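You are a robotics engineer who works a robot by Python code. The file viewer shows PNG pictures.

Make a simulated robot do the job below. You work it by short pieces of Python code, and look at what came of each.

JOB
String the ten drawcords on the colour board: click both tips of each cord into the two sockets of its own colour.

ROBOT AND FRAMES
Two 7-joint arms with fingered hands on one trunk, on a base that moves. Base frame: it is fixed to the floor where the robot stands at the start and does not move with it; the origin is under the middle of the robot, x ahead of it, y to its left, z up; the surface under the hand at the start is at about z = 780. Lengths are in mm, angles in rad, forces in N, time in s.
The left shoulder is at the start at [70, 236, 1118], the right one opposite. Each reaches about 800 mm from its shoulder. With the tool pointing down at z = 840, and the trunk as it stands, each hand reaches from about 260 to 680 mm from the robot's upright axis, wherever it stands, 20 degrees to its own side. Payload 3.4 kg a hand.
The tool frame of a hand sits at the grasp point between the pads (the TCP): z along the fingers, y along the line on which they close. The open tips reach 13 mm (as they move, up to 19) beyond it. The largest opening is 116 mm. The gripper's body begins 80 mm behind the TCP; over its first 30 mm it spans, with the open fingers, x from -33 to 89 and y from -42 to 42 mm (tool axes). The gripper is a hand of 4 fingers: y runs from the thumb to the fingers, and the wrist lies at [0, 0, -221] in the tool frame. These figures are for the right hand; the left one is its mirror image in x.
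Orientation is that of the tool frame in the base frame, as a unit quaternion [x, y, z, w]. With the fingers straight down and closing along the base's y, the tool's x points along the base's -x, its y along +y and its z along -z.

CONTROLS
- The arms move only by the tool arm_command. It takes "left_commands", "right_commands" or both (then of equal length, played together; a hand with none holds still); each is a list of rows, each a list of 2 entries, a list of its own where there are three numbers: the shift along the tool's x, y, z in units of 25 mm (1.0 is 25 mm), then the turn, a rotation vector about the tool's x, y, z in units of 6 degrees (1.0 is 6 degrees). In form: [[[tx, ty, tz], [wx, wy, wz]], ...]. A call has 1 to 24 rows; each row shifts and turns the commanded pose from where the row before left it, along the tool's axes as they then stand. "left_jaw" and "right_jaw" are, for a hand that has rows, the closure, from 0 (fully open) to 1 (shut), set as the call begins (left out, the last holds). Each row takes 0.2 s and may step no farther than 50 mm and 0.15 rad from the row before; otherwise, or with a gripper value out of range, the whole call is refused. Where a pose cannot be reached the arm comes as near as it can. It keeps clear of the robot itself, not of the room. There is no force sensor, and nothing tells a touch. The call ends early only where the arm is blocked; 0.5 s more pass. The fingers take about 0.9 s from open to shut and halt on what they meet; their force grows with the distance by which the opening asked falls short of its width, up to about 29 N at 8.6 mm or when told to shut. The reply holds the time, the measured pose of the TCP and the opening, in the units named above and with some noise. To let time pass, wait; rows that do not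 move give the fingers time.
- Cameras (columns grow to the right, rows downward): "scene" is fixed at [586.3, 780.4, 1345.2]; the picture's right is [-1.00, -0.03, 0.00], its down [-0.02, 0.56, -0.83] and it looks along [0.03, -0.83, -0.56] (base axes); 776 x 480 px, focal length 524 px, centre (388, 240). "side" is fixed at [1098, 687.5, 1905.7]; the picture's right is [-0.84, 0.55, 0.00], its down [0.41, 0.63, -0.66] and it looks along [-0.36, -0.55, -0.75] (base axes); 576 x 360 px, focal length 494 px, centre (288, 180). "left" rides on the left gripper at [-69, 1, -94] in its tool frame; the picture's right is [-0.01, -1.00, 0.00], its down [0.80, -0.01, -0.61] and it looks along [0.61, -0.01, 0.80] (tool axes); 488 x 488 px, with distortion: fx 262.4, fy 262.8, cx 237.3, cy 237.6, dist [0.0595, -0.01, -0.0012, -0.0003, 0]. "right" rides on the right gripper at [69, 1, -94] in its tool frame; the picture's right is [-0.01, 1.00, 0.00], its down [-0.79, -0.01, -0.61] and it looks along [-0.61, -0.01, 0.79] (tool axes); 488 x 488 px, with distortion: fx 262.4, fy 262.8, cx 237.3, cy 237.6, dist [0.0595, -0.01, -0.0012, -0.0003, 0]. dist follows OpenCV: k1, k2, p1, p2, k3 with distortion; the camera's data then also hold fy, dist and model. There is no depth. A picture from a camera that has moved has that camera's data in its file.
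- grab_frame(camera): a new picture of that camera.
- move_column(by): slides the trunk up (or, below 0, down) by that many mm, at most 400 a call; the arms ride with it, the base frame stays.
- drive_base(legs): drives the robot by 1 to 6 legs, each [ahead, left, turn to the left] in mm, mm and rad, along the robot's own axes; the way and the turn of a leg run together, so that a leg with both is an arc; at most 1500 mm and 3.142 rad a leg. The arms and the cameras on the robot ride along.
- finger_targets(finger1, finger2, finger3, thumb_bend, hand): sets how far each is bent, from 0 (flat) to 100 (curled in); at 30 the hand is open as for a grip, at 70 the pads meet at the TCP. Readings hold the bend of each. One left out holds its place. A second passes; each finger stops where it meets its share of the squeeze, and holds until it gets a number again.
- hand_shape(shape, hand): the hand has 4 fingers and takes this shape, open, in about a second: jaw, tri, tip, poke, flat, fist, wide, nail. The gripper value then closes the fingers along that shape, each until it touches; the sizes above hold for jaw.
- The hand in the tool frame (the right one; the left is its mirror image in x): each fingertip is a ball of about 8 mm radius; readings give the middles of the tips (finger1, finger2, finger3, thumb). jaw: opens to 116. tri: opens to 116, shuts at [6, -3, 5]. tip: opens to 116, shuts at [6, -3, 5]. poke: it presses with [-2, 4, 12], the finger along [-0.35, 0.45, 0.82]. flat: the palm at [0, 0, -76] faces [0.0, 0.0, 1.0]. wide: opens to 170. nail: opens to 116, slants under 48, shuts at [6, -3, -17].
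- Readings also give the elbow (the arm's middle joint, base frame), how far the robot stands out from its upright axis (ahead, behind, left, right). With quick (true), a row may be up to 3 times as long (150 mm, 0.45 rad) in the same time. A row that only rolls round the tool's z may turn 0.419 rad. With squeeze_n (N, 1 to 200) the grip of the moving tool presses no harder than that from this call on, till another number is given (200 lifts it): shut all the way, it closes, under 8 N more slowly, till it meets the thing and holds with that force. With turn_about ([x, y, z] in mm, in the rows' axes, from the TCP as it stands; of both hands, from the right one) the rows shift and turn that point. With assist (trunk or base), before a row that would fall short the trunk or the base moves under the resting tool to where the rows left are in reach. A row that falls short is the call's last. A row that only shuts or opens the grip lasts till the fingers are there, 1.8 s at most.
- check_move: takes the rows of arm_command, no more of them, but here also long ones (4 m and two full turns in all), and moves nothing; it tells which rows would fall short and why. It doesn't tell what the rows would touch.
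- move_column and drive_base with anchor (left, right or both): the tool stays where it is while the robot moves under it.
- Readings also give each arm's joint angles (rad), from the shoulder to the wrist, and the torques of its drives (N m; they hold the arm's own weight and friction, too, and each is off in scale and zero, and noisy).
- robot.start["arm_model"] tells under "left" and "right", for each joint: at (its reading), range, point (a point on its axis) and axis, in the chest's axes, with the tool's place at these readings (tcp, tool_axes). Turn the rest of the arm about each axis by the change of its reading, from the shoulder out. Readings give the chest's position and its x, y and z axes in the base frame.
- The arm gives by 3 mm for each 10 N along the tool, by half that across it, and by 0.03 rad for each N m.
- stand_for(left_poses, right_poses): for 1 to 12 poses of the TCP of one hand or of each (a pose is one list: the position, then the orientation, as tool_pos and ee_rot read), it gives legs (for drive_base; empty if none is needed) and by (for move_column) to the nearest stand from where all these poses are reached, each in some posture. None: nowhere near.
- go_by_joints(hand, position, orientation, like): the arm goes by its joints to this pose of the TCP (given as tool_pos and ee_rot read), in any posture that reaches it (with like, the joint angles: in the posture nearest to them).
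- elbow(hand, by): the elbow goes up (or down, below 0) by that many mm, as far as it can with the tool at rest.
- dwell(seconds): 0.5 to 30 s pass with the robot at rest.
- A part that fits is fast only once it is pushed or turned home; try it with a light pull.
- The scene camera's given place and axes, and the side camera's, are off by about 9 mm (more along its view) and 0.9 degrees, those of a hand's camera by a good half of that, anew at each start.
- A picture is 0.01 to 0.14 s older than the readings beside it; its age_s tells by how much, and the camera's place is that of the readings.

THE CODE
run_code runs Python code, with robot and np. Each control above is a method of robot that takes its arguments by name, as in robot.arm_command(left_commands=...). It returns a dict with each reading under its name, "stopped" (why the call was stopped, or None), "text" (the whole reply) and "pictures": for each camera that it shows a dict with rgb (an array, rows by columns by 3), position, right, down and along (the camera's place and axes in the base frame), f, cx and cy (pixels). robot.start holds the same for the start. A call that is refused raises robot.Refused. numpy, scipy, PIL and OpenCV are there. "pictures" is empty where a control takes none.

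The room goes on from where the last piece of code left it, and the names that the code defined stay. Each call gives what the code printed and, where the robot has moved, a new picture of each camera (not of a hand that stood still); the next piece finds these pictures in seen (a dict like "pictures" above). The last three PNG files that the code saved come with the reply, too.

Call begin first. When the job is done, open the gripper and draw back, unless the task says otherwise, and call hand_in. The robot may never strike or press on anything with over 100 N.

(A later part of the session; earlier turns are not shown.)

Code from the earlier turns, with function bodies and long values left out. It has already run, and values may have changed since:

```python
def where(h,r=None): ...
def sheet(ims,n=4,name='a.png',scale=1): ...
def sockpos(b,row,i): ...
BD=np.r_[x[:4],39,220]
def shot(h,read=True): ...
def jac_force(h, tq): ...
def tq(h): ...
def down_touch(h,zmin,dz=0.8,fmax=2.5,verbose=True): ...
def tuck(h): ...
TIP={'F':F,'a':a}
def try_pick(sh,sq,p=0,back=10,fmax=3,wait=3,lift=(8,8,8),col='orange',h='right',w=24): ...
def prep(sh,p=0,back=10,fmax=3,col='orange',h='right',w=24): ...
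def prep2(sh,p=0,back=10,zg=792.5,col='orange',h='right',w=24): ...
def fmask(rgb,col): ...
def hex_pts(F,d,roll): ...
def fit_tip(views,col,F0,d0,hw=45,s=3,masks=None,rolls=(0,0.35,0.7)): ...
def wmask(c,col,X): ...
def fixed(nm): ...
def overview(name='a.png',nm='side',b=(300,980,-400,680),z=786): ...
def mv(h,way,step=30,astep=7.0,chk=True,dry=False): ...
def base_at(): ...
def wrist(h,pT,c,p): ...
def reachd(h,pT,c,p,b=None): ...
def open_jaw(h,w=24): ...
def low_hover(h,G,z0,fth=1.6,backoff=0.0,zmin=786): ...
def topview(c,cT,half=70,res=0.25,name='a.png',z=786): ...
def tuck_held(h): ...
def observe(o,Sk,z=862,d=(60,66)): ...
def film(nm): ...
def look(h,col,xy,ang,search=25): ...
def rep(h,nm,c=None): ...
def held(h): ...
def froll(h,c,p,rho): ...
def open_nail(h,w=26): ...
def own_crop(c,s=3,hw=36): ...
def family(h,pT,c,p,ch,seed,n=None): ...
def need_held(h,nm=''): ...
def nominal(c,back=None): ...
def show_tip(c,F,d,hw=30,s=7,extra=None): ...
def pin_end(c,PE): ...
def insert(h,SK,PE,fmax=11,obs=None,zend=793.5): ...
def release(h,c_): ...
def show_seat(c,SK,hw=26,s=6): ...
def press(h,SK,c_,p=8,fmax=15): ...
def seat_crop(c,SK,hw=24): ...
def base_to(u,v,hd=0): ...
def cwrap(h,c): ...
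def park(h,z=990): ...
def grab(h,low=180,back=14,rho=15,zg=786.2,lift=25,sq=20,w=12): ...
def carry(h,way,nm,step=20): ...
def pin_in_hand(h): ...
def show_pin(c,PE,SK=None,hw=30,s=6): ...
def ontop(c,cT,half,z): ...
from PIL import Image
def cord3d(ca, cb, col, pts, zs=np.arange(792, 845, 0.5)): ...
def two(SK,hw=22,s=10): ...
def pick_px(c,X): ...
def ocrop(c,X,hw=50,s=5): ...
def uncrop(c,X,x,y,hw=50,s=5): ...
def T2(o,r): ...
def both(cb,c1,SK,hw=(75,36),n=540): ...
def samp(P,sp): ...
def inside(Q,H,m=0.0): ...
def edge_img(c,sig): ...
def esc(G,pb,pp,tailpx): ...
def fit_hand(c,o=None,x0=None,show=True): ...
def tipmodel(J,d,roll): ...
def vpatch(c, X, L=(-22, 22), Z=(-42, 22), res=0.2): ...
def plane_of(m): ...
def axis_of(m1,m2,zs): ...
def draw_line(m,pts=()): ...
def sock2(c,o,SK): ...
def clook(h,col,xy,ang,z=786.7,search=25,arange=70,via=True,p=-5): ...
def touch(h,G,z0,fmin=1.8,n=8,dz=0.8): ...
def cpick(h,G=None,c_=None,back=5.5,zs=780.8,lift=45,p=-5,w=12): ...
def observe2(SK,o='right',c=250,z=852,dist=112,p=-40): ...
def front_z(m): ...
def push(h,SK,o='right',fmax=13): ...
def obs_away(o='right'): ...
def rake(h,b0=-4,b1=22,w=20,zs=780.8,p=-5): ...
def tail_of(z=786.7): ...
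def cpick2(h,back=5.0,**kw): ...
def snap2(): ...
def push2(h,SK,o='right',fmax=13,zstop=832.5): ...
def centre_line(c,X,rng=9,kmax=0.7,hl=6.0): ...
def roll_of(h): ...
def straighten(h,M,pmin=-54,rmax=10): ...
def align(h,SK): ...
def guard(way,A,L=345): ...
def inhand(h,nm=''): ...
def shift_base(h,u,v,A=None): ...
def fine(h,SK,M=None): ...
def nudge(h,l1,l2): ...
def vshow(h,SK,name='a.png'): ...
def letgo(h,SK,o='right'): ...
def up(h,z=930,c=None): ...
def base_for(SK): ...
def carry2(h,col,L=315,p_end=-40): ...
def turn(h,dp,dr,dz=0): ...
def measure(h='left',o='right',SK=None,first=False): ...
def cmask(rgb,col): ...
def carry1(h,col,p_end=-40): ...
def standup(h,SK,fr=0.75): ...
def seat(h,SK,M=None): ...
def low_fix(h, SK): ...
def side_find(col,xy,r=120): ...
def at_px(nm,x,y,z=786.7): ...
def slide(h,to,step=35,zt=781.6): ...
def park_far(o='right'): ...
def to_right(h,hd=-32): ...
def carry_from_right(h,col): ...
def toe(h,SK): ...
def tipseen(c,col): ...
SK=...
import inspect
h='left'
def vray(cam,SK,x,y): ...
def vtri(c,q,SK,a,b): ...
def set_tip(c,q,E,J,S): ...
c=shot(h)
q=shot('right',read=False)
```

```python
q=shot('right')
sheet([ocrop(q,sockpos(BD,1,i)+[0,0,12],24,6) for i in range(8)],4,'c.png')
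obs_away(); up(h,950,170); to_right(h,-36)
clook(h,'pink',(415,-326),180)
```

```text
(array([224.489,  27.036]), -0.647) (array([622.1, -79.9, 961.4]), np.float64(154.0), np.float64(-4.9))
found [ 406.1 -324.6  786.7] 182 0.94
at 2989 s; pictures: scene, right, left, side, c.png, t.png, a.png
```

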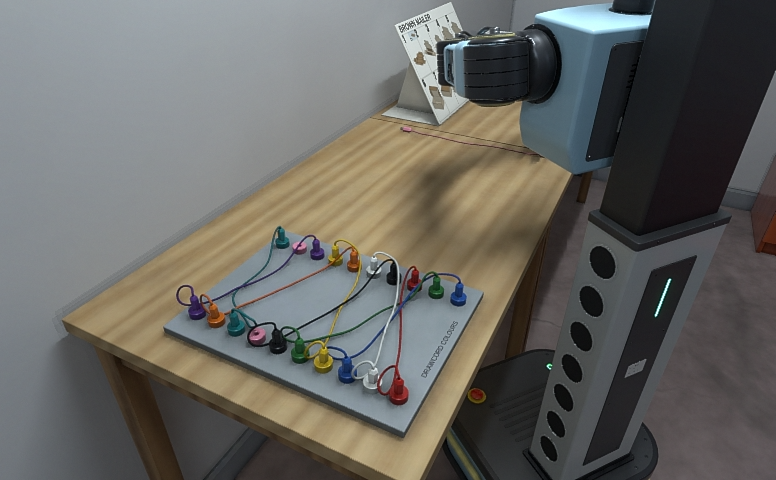

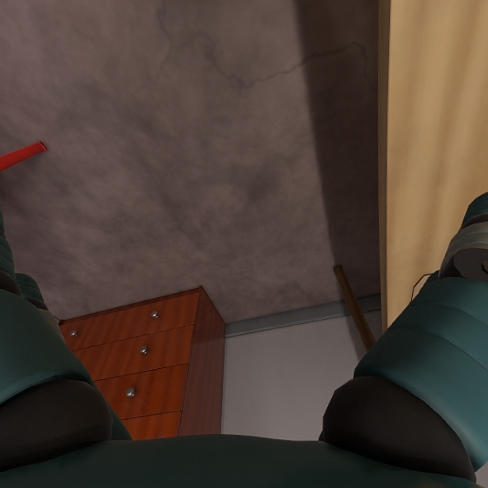

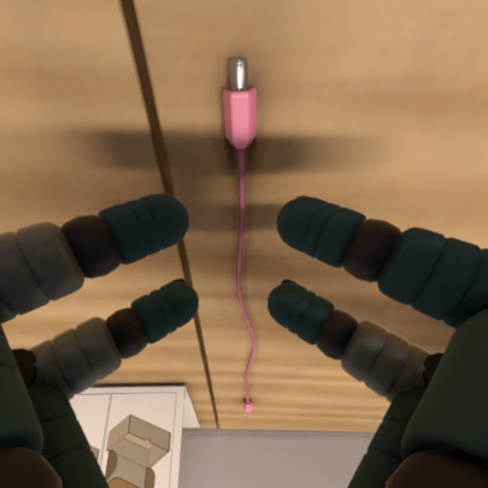

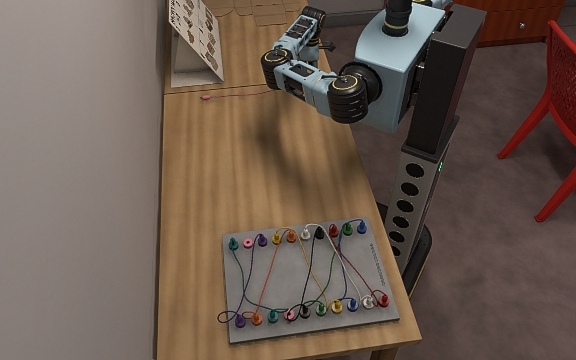

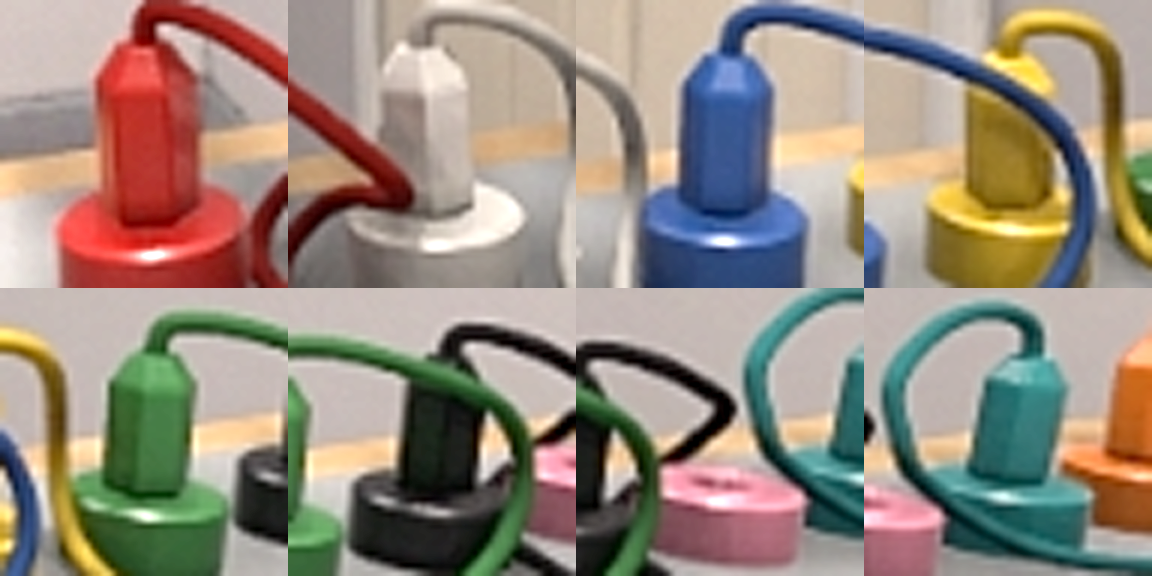

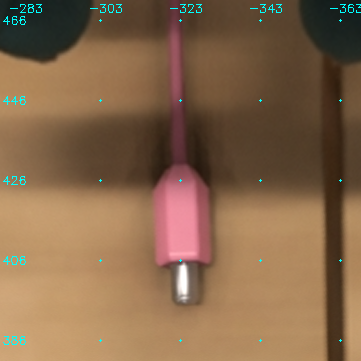

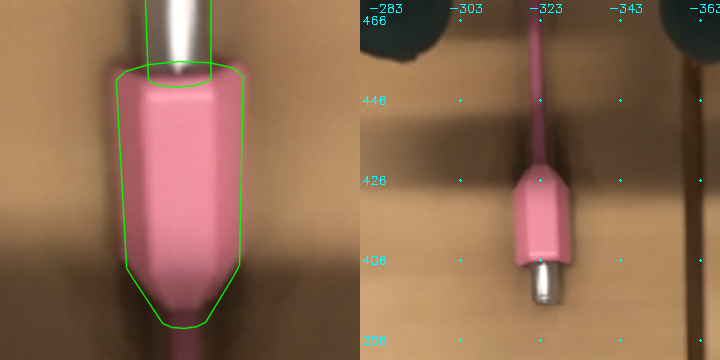

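```python
print(tail_of())
cc=cpick2(h,back=5.6,lift=40)
```

```text
tail at 23.75 cord w 3.5 lat -0.1
(np.float64(23.75), np.float64(-0.1238276903512955))
  tail at 23.75 cord w 3.5 lat -0.1
   at [ 435.1 -323.9  782. ] [[-18.9, 14.8, -16.6], [-19.3, -13.0, -17.4]] [-0.3 -0.4 -1. ]
   shut [ 435.4 -324.   782.5] [[-19.2, 7.2, -16.0], [-19.5, -4.6, -15.7]] [0.  0.  0.4]
   up [ 434.9 -323.1  822.4] [[-19.2, 7.2, -16.0], [-19.5, -4.6, -15.7]] [-0.2  0.  -0.1]
  seen 0.79
at 3003 s; pictures: scene, left, side, p.png
```

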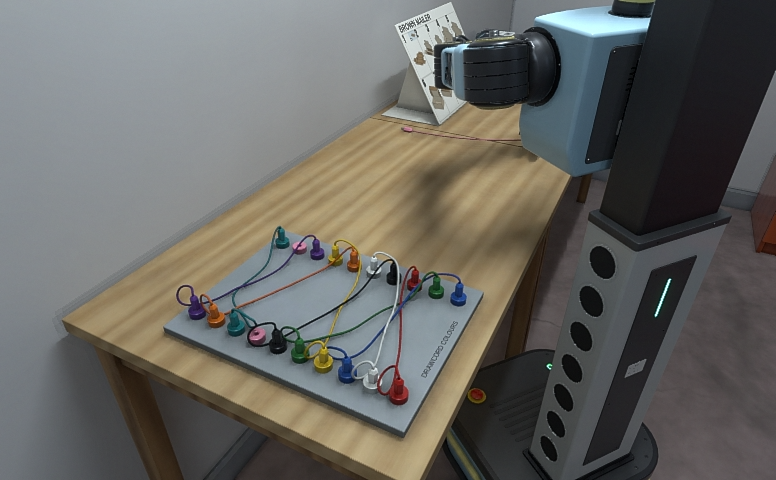

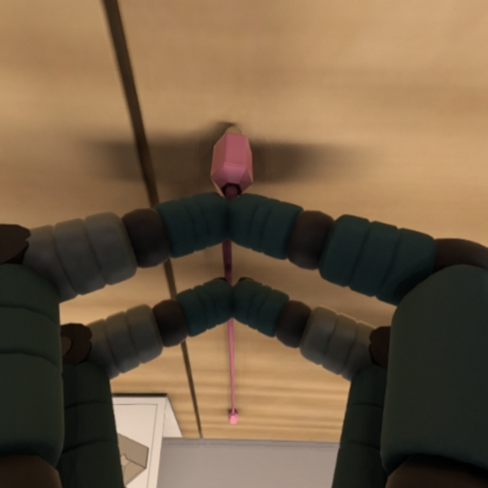

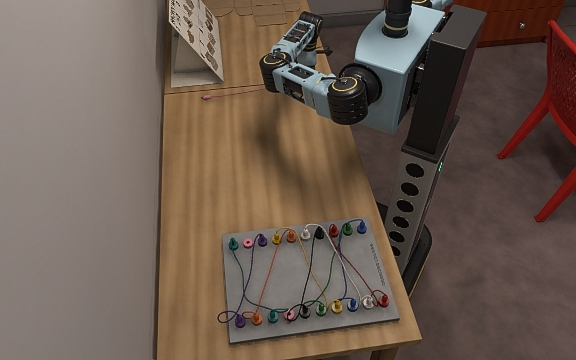

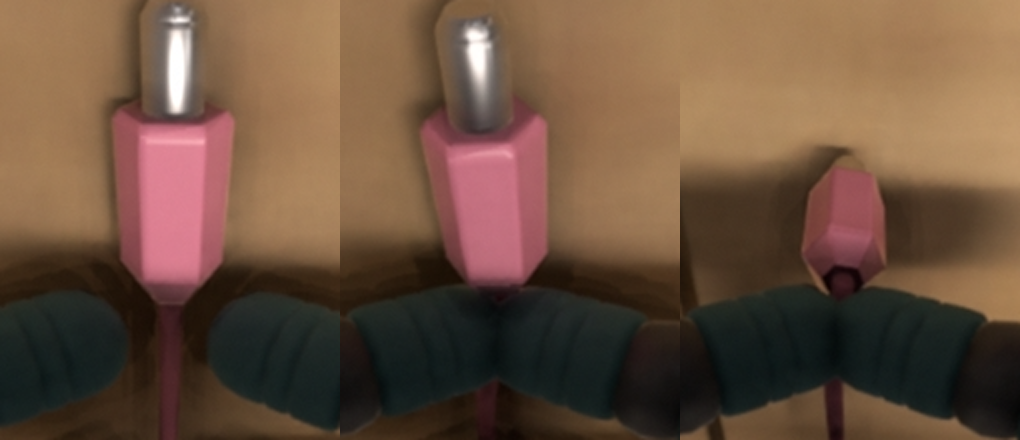

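```python
SK=carry_from_right(h,'pink'); print(SK,where(h))
c=shot(h); q=shot('right',read=False)
sheet([ocrop(c,SK+[0,0,30],100,2.5),ocrop(q,SK+[0,0,40],70,3.57)],2,'a.png')
```

```text
in hand  0.94 [ 7.4 -3.4]
  in hand  0.98 [ 7.4 -3.4]
(array([704.1, 215.2, 895. ]), np.float64(150.1), np.float64(-10.2))
  in hand  0.8 [ 7.4 -3.4]
[704.428 340.896 804.556] (array([703.1, 339.6, 889.9]), np.float64(135.3), np.float64(-37.9))
at 3033 s; pictures: scene, right, left, side, a.png
```

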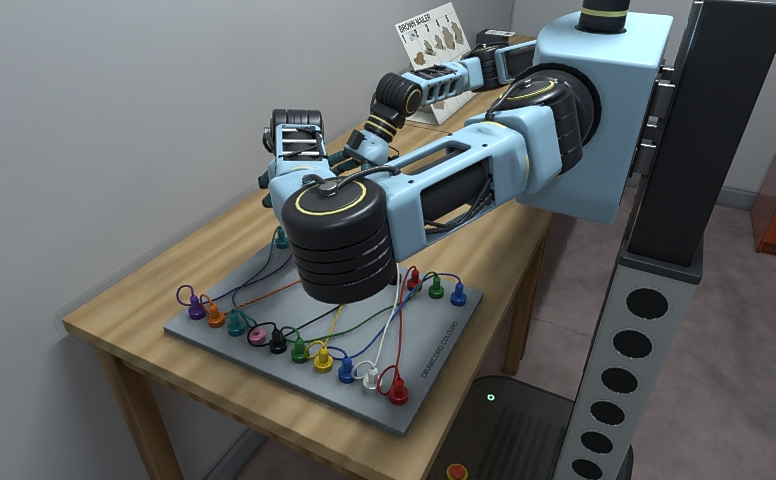

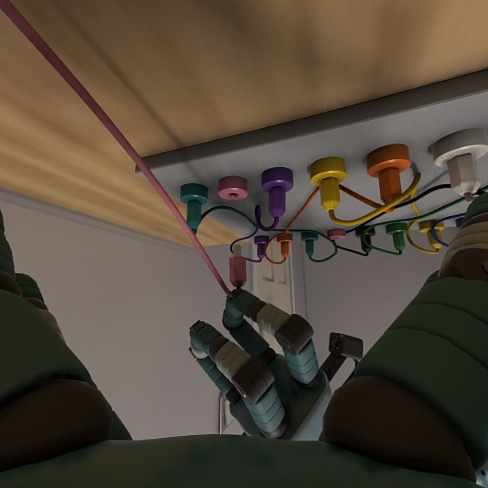

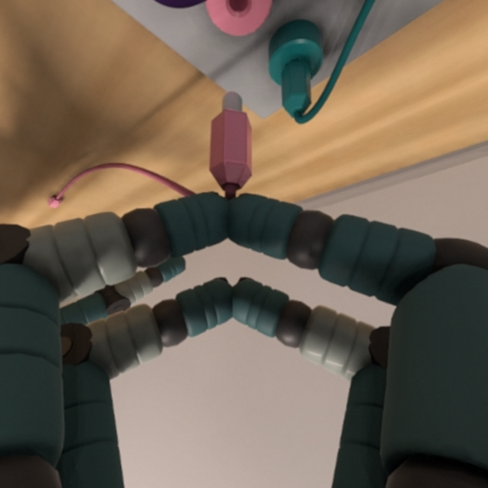

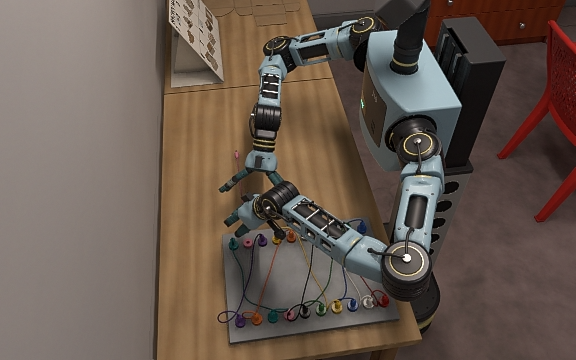

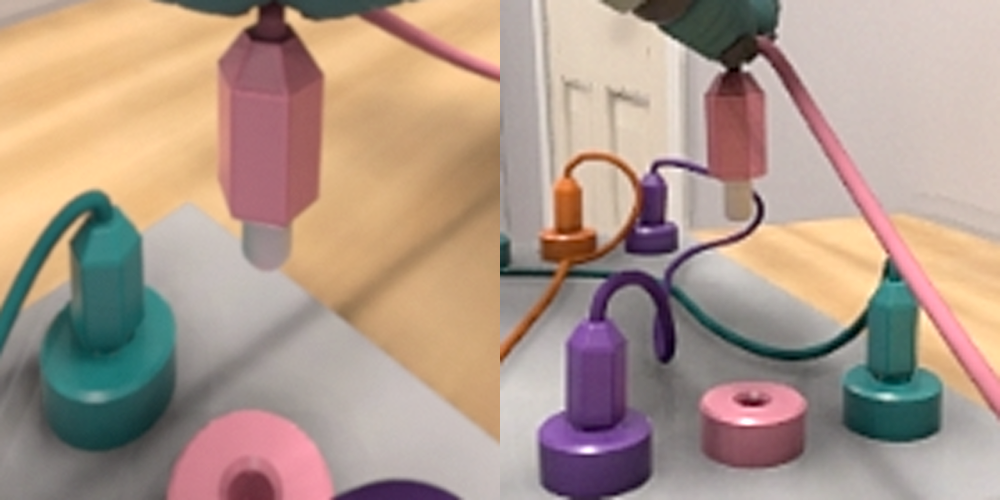

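```python
M=align(h,SK); low_fix(h,SK); print(TIP['Jt'].round(1),TIP['M']['d'].round(2)); vshow(h,SK,'v.png')
```

```text
lean [ 1.3 -1.4] Jt [-23.3   2.1  -4.6] s 0.45 0.52 w 6.8 6.6 Ez 848.1
  lean [0. 0.] Jt [-23.2   2.1  -5.2] s 0.48 0.50 w 6.8 6.6 Ez 829.0
  lean [0. 0.] Jt [-23.4   1.9  -5.4] s 0.51 0.53 w 6.8 6.8 Ez 814.2 off [-1.9  0.   8.6] sockdev [[0.5, 1.3], [1.1, 0.4]]
    true Ez 811.7 (corr -2.5)
  lean [0. 0.] Jt [-22.5   1.9  -4.7] s 0.51 0.51 w 7.0 6.6 Ez 814.1 off [0.2 1.1 8.5] sockdev [[-0.3, 1.0], [1.6, 0.2]]
    true Ez 810.0 (corr -4.1)
  lean [ 1.7 -1.8] Jt [-23.3   1.7  -5.3] s 0.50 0.52 w 6.8 6.8 Ez 812.9 off [ 1.6 -1.5  7.3] sockdev [[3.0, -1.3], [1.3, 0.9]]
    true Ez 810.0 (corr -2.9)
  lean [0. 0.] Jt [-22.    1.9  -4.3] s 0.51 0.54 w 7.0 6.8 Ez 811.9 off [-0.7  0.9  6.3] sockdev [[-0.5, 0.7], [1.1, 0.4]]
    true Ez 810.9 (corr -1.0)
  pose (array([705.5, 341.4, 852.6]), np.float64(135.3), np.float64(-37.9)) roll 0.0
  lean [-1.3  1.4] Jt [-22.4   1.6  -4.7] s 0.47 0.48 w 7.0 6.6 Ez 814.4 off [-0.9  3.1  8.9] sockdev [[-2.3, -0.3], [1.0, -0.1]]
    true Ez 810.5 (corr -3.9)
  lean [0. 0.] Jt [-22.4   1.8  -4.7] s 0.47 0.48 w 7.0 6.6 Ez 814.5 off [ 0.3 -1.2  8.9] sockdev [[-2.3, 1.1], [1.1, -0.4]]
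    true Ez 811.0 (corr -3.5)
  lean [0. 0.] Jt [-22.6   1.6  -4.9] s 0.48 0.48 w 7.0 6.6 Ez 814.8 off [ 0.1 -0.1  9.3] sockdev [[-1.9, 0.7], [1.0, -0.3]]
    true Ez 810.9 (corr -4.0)
  pose (array([707.1, 337.7, 855.9]), np.float64(135.1), np.float64(-28.0)) roll -0.1
[-22.6   1.6  -4.9] [ 0.  0. -1.]
at 3048 s; pictures: scene, left, side, a.png, c.png, v.png
```

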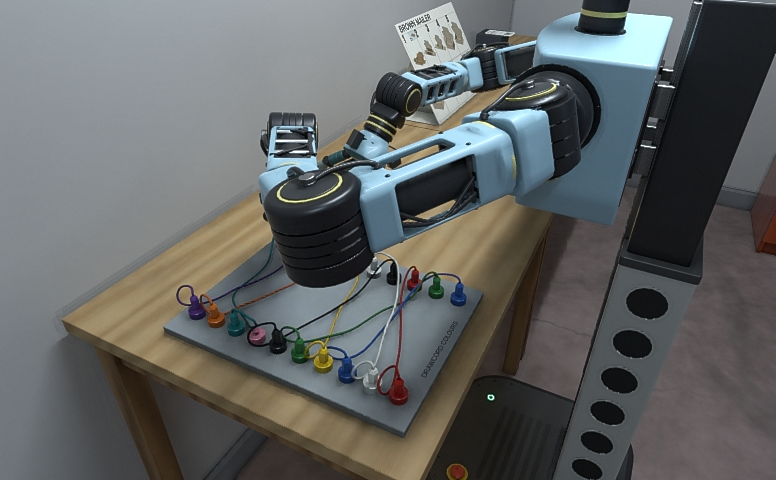

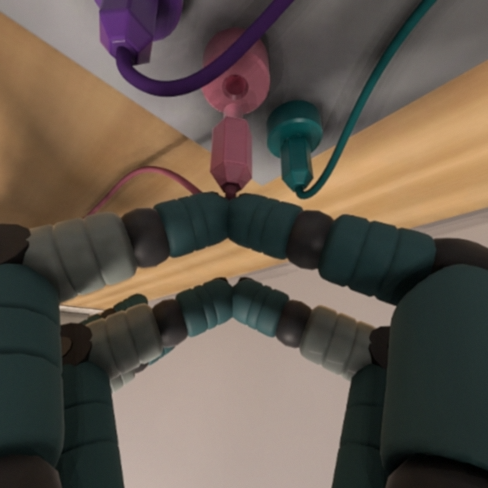

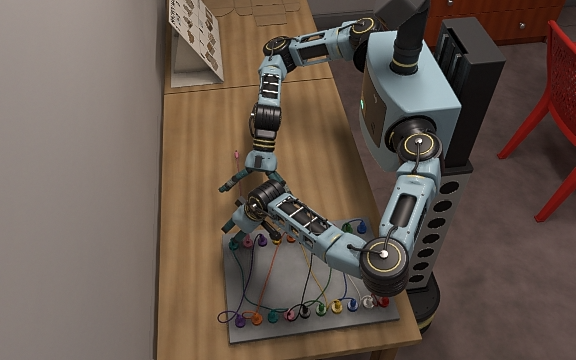

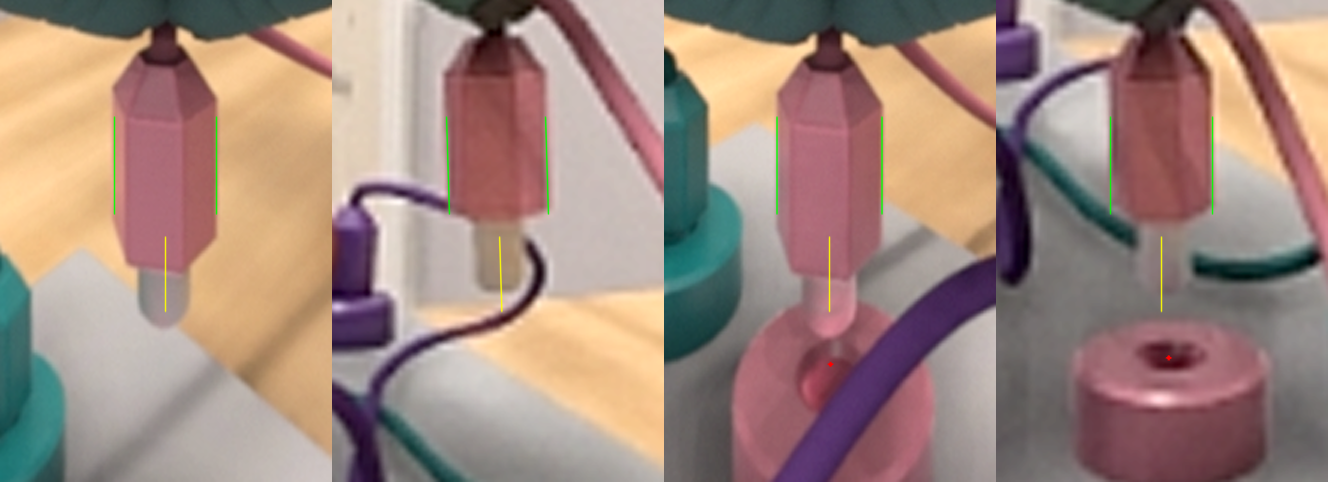

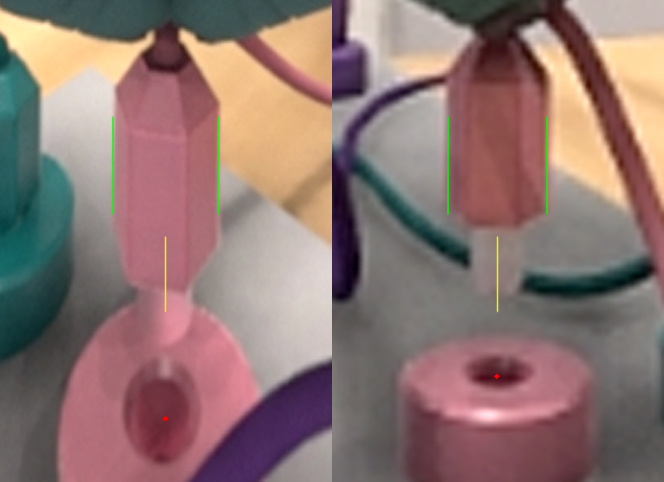

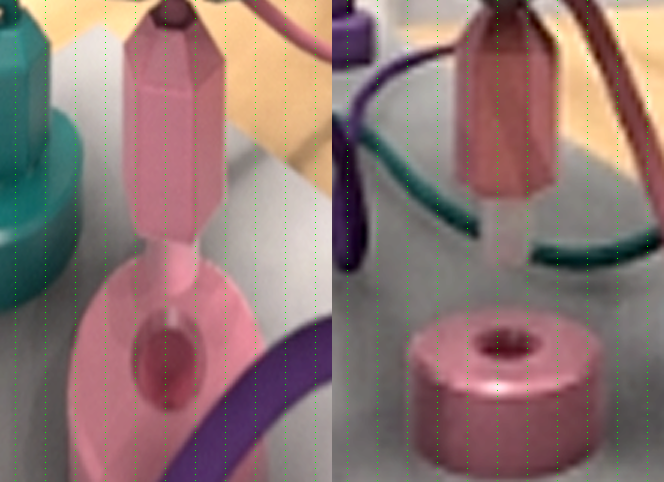

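```python
TIP['M']['dz']=0; nudge(h,-0.5,0.3); toe(h,SK); vshow(h,SK)
```

```text
nudge [0.4 0.3]
  enter [(807.3, 0.0), (806.1, 0.1), (803.7, 0.3), (803.8, 0.8), (801.8, 1.7), (801.1, 3.2)]
at 3058 s; pictures: scene, left, side, b.png, a.png
```

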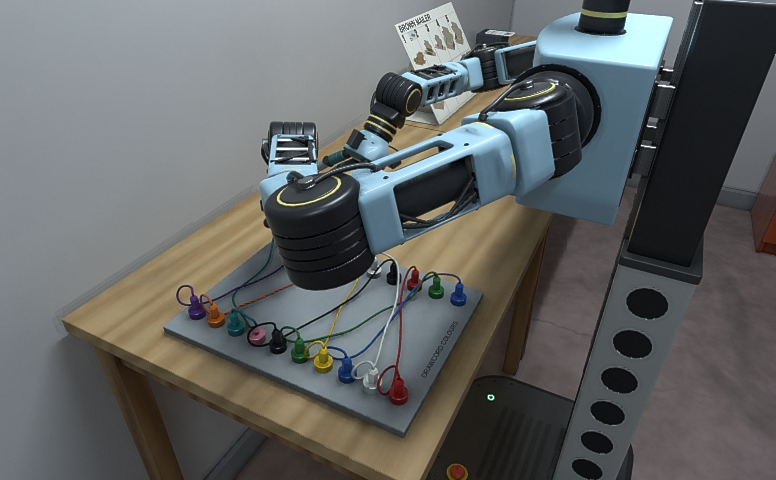

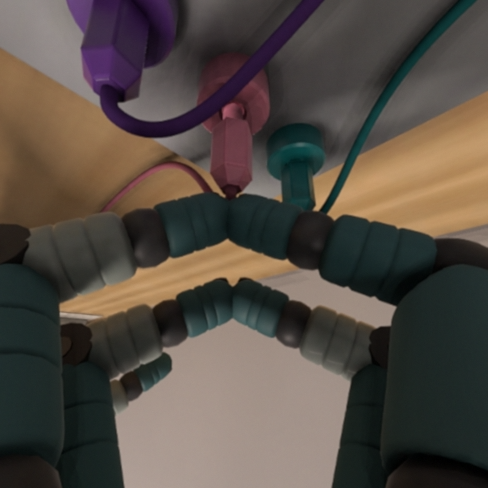

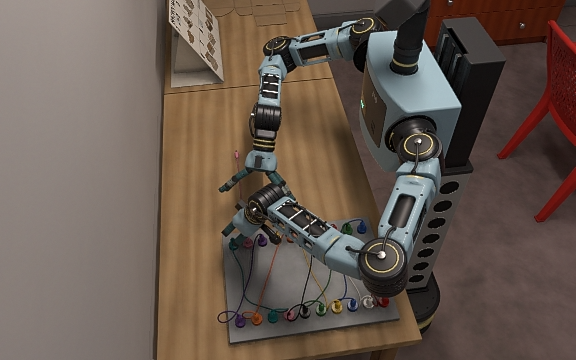

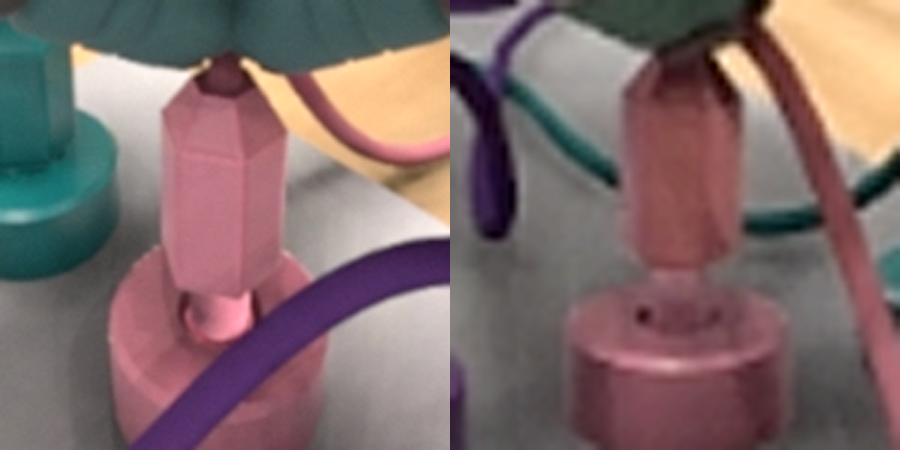

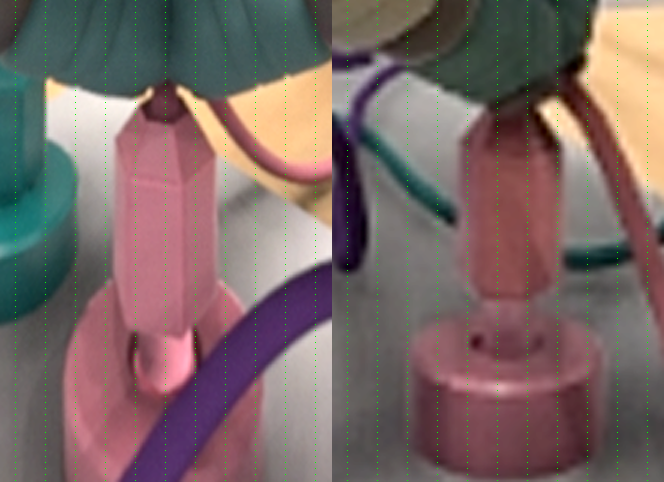

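```python
push2(h,SK,zstop=836.5)
c=shot(h); q=shot('right',read=False)
sheet([ocrop(c,SK+[0,0,14],60,4.5),ocrop(q,SK+[0,0,14],27,10)],2,'a.png')
```

```text
push [(840.4, 2.7), (839.3, 3.1), (838.5, 5.2), (837.9, 6.3), (837.0, 6.7), (835.0, 8.5), (834.0, 6.5), (833.2, 7.5), (831.8, 9.7), (831.6, 11.5), (830.9, 15.8)] lat [-0.5 -0.4]
at 3069 s; pictures: scene, left, side, a.png
```

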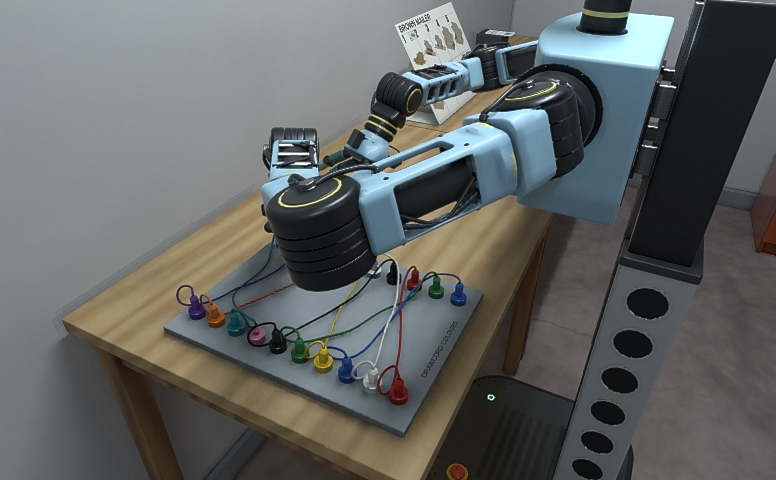

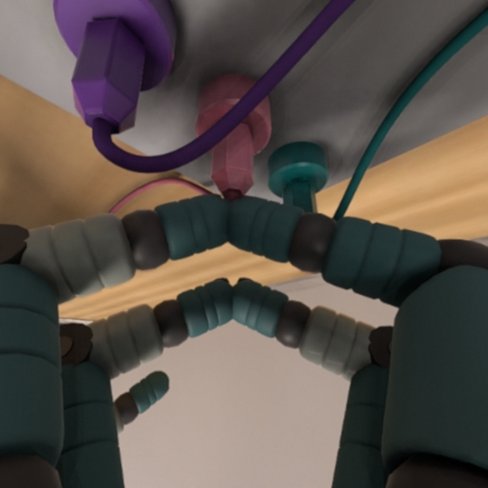

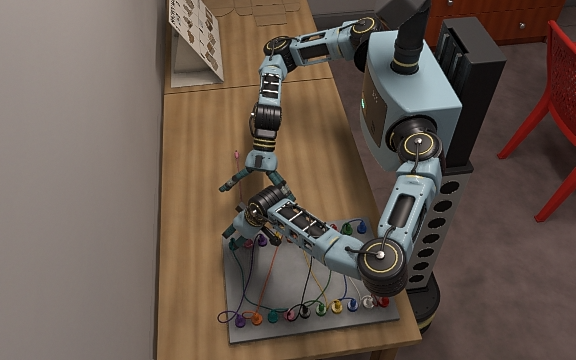

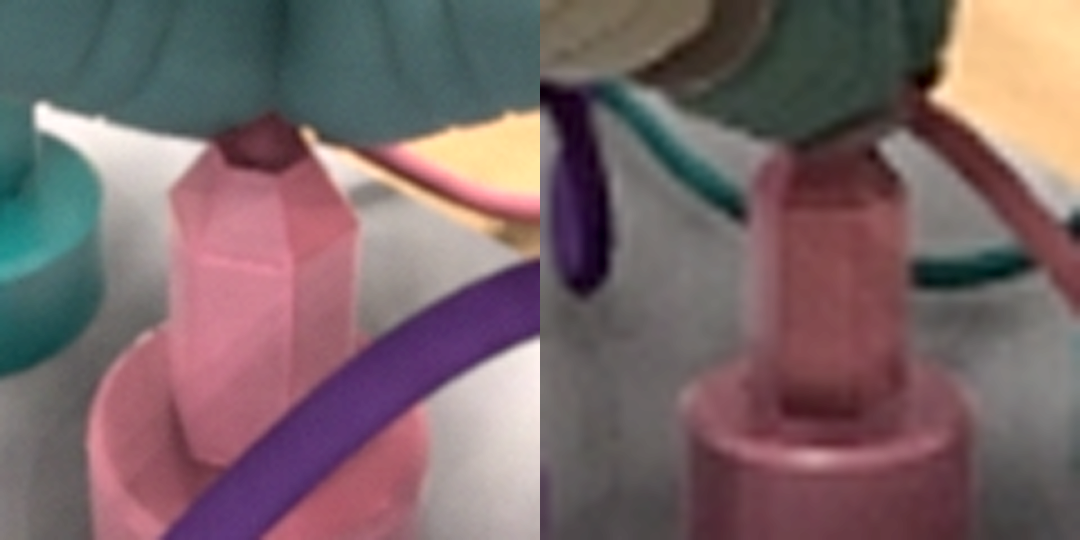

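```python
print(letgo(h,SK))
q=shot('right')
sheet([ocrop(q,sockpos(BD,0,i)+[0,0,12],27,6) for i in range(5,10)],5,'c.png')
```

```text
pull [(831.7, 5.4), (831.8, 4.9), (831.9, 2.8), (832.0, 2.9), (833.8, 2.3), (834.4, 0.8), (834.0, 0.1), (836.1, 0.8), (837.2, -0.5), (837.3, 0.3), (837.3, -0.0), (838.3, 0.2)]
False
at 3090 s; pictures: scene, left, side, b.png, c.png
```

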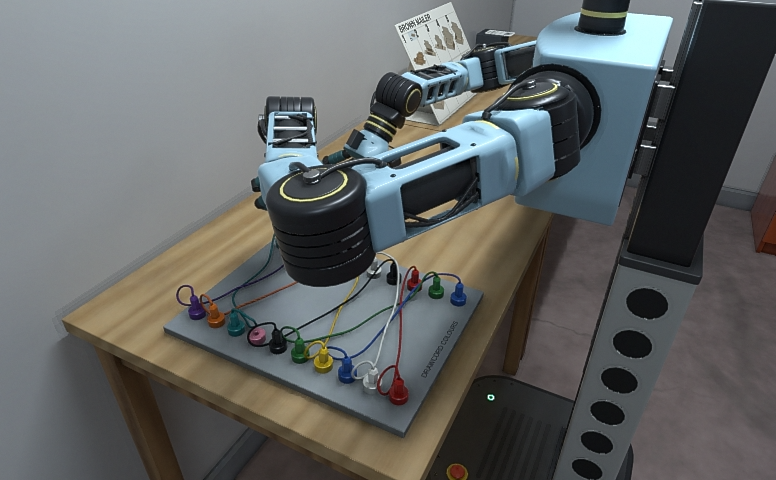

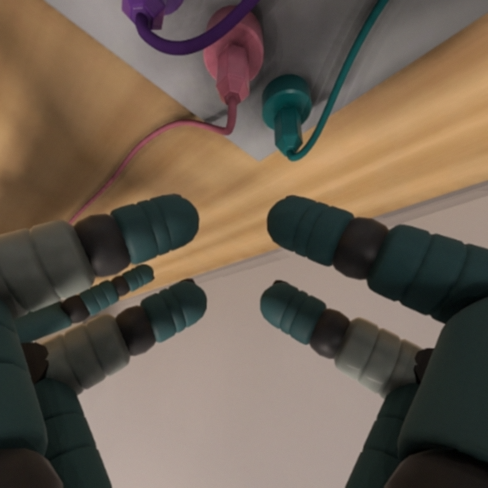

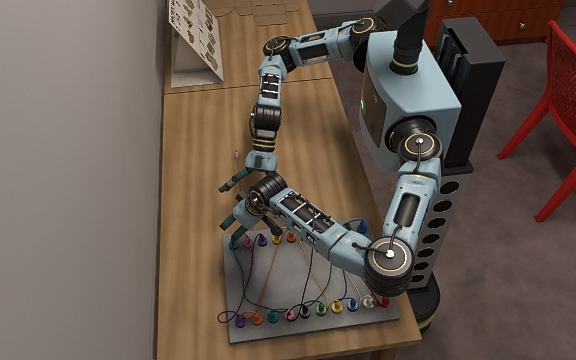

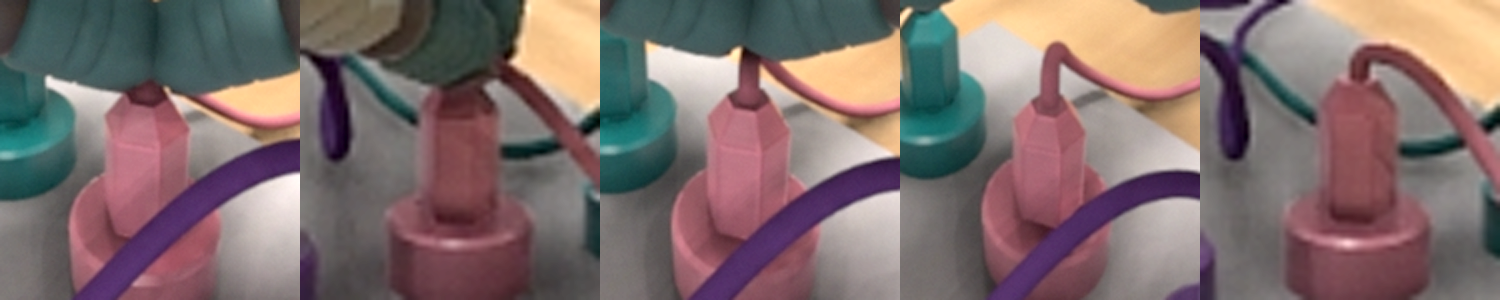

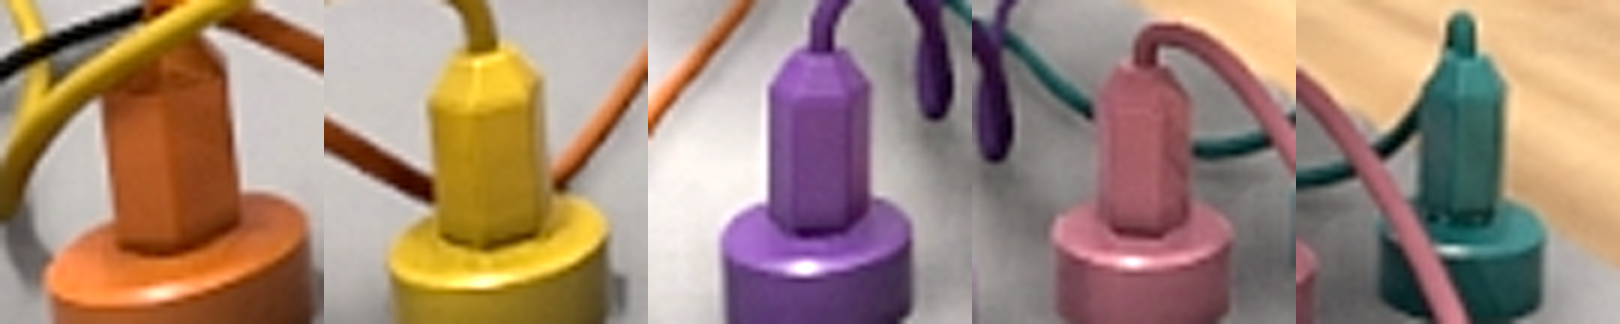

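```python
obs_away(); up(h,940,180)
p=robot.grab_frame(camera='side'); im=p['pictures']['side']['rgb']
Image.fromarray(im[120:260,190:300]).resize((660,840),Image.BICUBIC).save('a.png')
print(at_px('side',237,155), base_at())
```

```text
[712.688  -4.601] (array([233.176, 149.063]), 0.019000000000000017)
at 3099 s; pictures: scene, right, left, side, a.png
```

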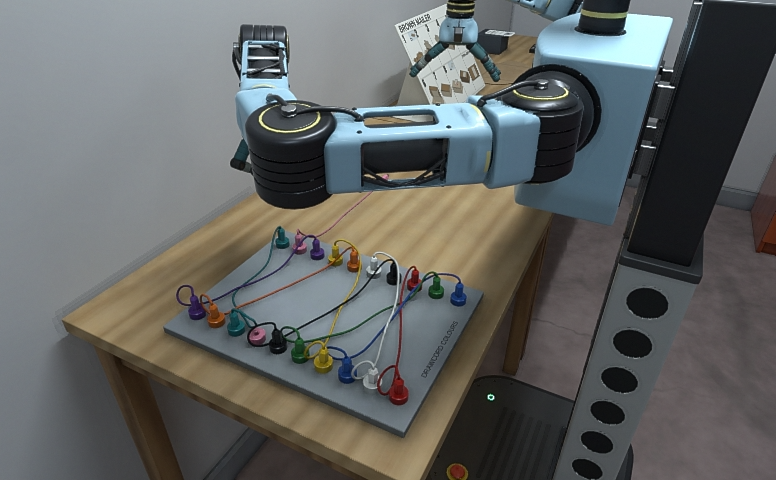

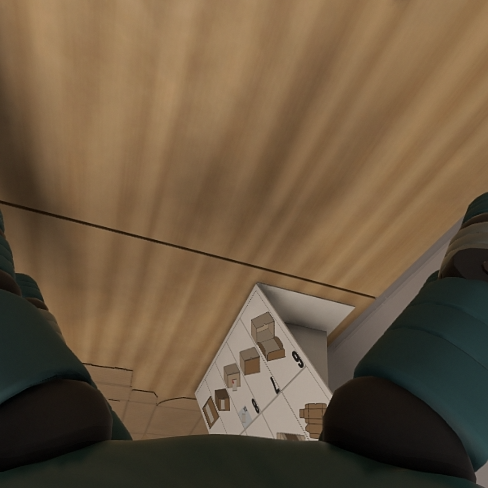

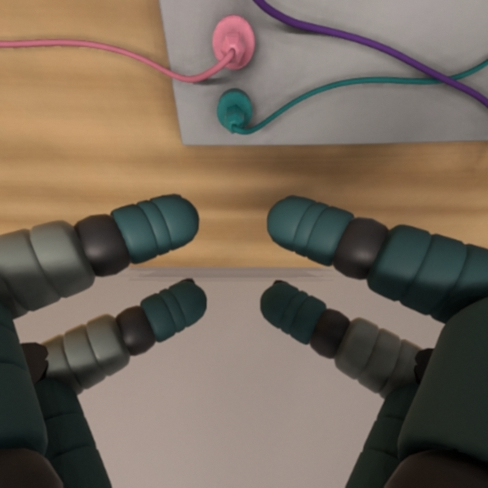

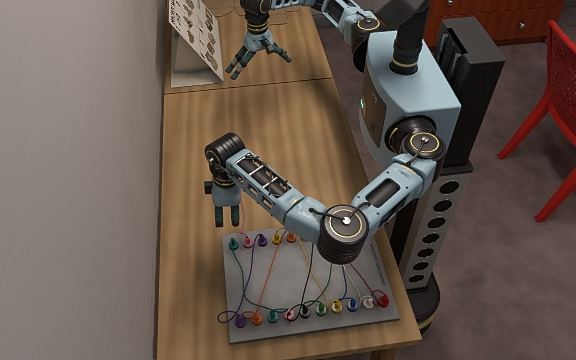

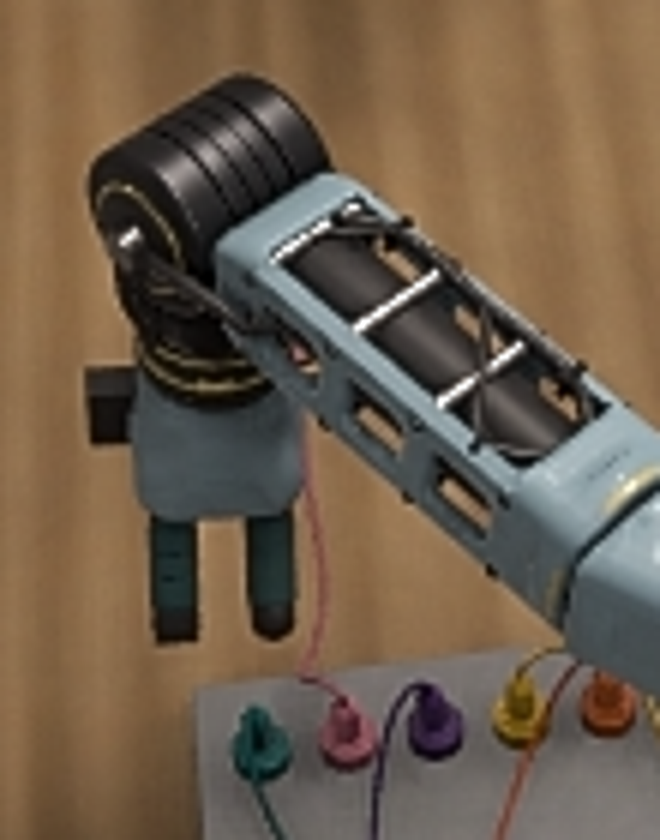

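```python
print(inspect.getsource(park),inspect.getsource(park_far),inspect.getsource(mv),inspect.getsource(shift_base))
print(where('right'))
park_far(); base_to(252,40,0); print(base_at(),where(h),where('right'))
clook(h,'pink',(713,-10),270)
```

```text
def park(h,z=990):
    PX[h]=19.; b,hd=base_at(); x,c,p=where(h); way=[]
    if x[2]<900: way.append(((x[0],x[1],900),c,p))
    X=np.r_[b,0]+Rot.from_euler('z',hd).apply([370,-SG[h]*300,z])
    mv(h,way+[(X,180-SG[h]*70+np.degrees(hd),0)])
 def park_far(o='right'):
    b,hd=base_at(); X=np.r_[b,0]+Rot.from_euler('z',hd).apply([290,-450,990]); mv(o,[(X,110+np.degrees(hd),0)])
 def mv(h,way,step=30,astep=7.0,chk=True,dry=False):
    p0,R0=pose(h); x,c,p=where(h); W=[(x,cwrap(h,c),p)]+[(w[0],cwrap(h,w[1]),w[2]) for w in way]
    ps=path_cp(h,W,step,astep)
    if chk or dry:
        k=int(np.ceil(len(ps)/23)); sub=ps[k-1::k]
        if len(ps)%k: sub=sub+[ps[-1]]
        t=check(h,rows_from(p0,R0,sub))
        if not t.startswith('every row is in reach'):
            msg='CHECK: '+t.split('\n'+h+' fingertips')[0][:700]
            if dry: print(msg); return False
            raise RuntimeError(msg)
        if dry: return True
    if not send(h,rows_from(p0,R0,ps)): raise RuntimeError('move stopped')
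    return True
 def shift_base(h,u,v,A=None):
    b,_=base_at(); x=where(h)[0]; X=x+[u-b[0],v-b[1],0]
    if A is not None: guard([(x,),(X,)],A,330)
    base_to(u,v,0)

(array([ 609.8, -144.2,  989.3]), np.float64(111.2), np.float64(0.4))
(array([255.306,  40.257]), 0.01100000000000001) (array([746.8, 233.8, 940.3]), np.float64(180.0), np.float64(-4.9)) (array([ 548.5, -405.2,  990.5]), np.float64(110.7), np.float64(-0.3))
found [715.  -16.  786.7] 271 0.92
at 3109 s; pictures: scene, right, left, side, t.png, a.png
```

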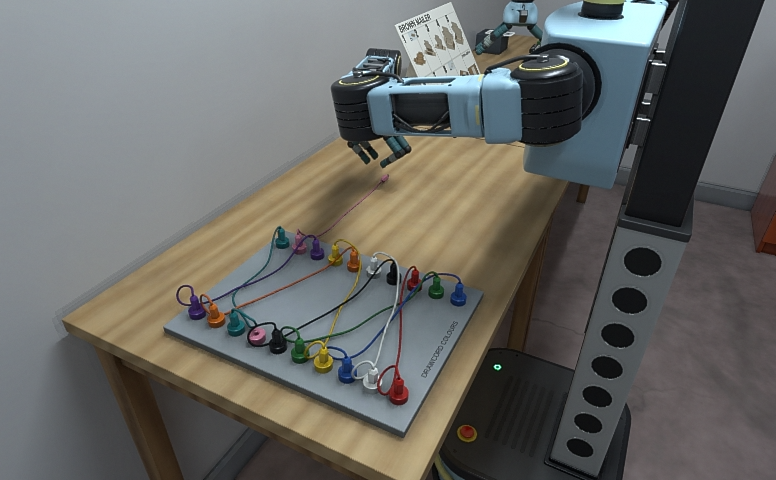

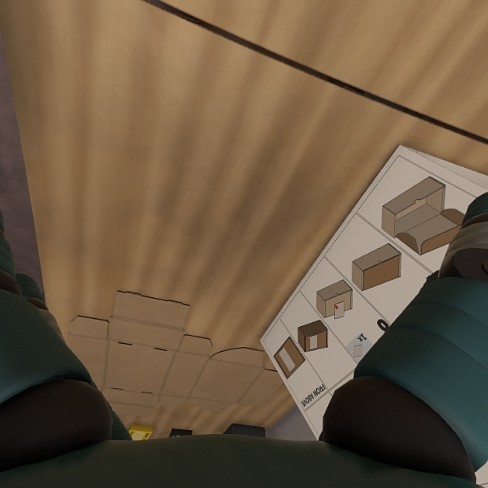

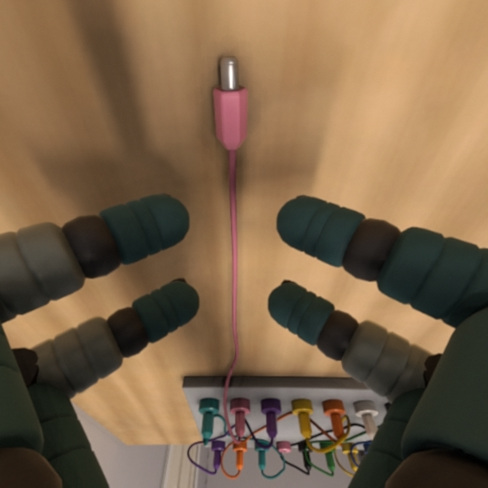

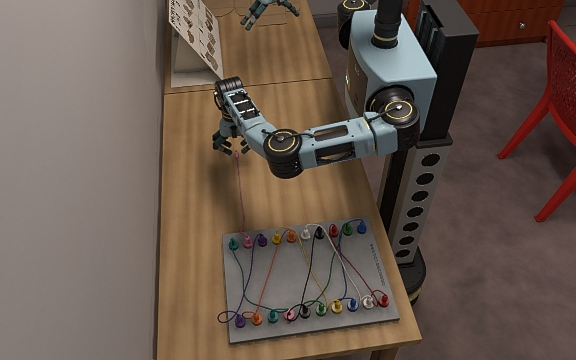

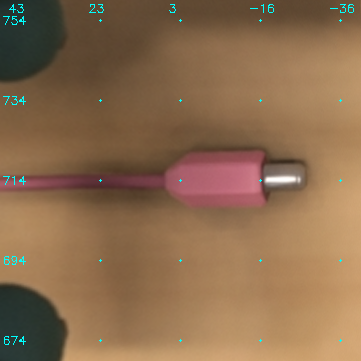

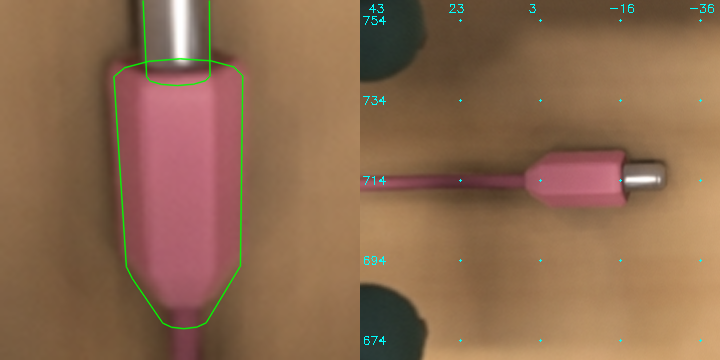

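```python
cc=cpick2(h,back=5.4,lift=40)
```

```text
tail at 23.25 cord w 3.0 lat -0.1
   at [714.8  12.6 782.2] [[-19.4, 14.6, -17.5], [-19.1, -13.8, -16.9]] [-0.1  0.1 -0.1]
   shut [714.8  12.6 782.5] [[-19.0, 7.1, -16.0], [-19.0, -5.1, -17.1]] [-0.1  0.2  0.3]
   up [714.7  11.9 822.9] [[-19.0, 7.1, -16.0], [-19.0, -5.1, -17.1]] [-0.1  0.1 -0.2]
  seen 0.95
at 3121 s; pictures: scene, left, side, p.png
```

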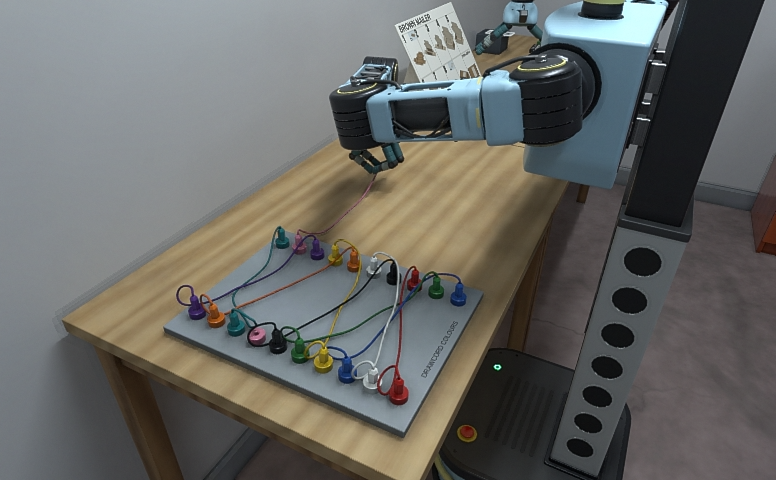

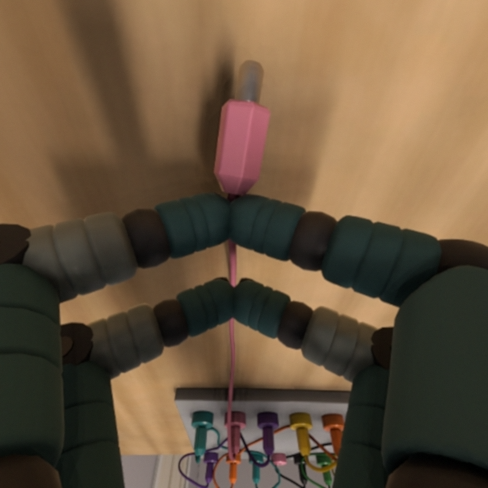

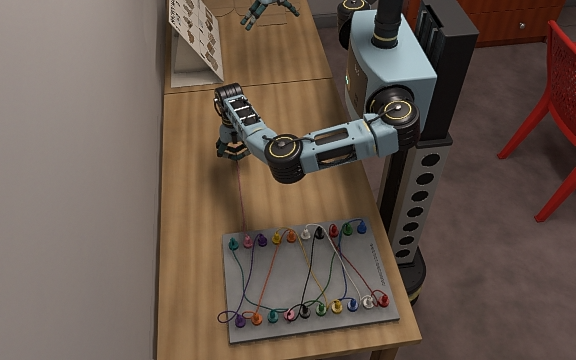

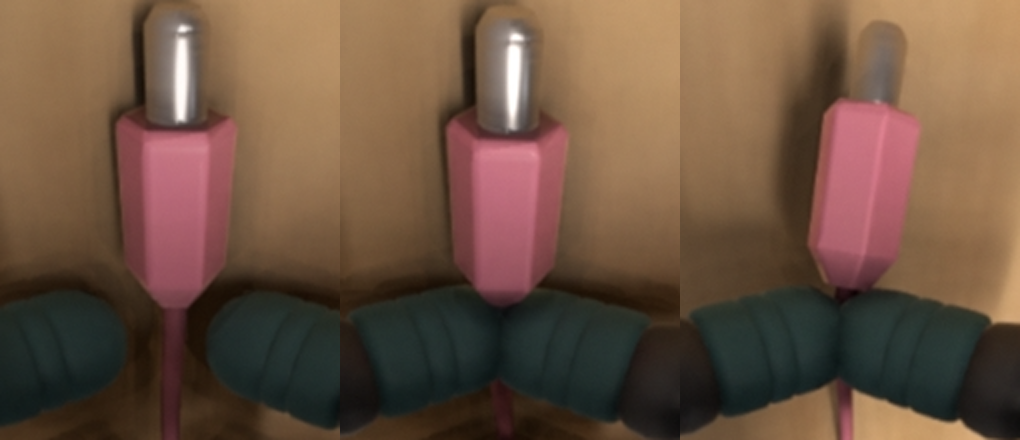

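```python
SK=carry2(h,'pink'); print(SK,where(h),base_at())
c=shot(h); q=shot('right',read=False)
sheet([ocrop(c,SK+[0,0,30],100,2.5),ocrop(q,SK+[0,0,40],70,3.57)],2,'a.png')
```

```text
in hand  0.96 [ 7.1 -6. ]
  in hand  0.7 [ 7.1 -5.3]
[622.394 559.424 804.556] (array([624. , 560.9, 891.6]), np.float64(135.1), np.float64(-39.9)) (array([150.12 , 240.766]), 0.008000000000000007)
at 3142 s; pictures: scene, right, left, side, a.png
```

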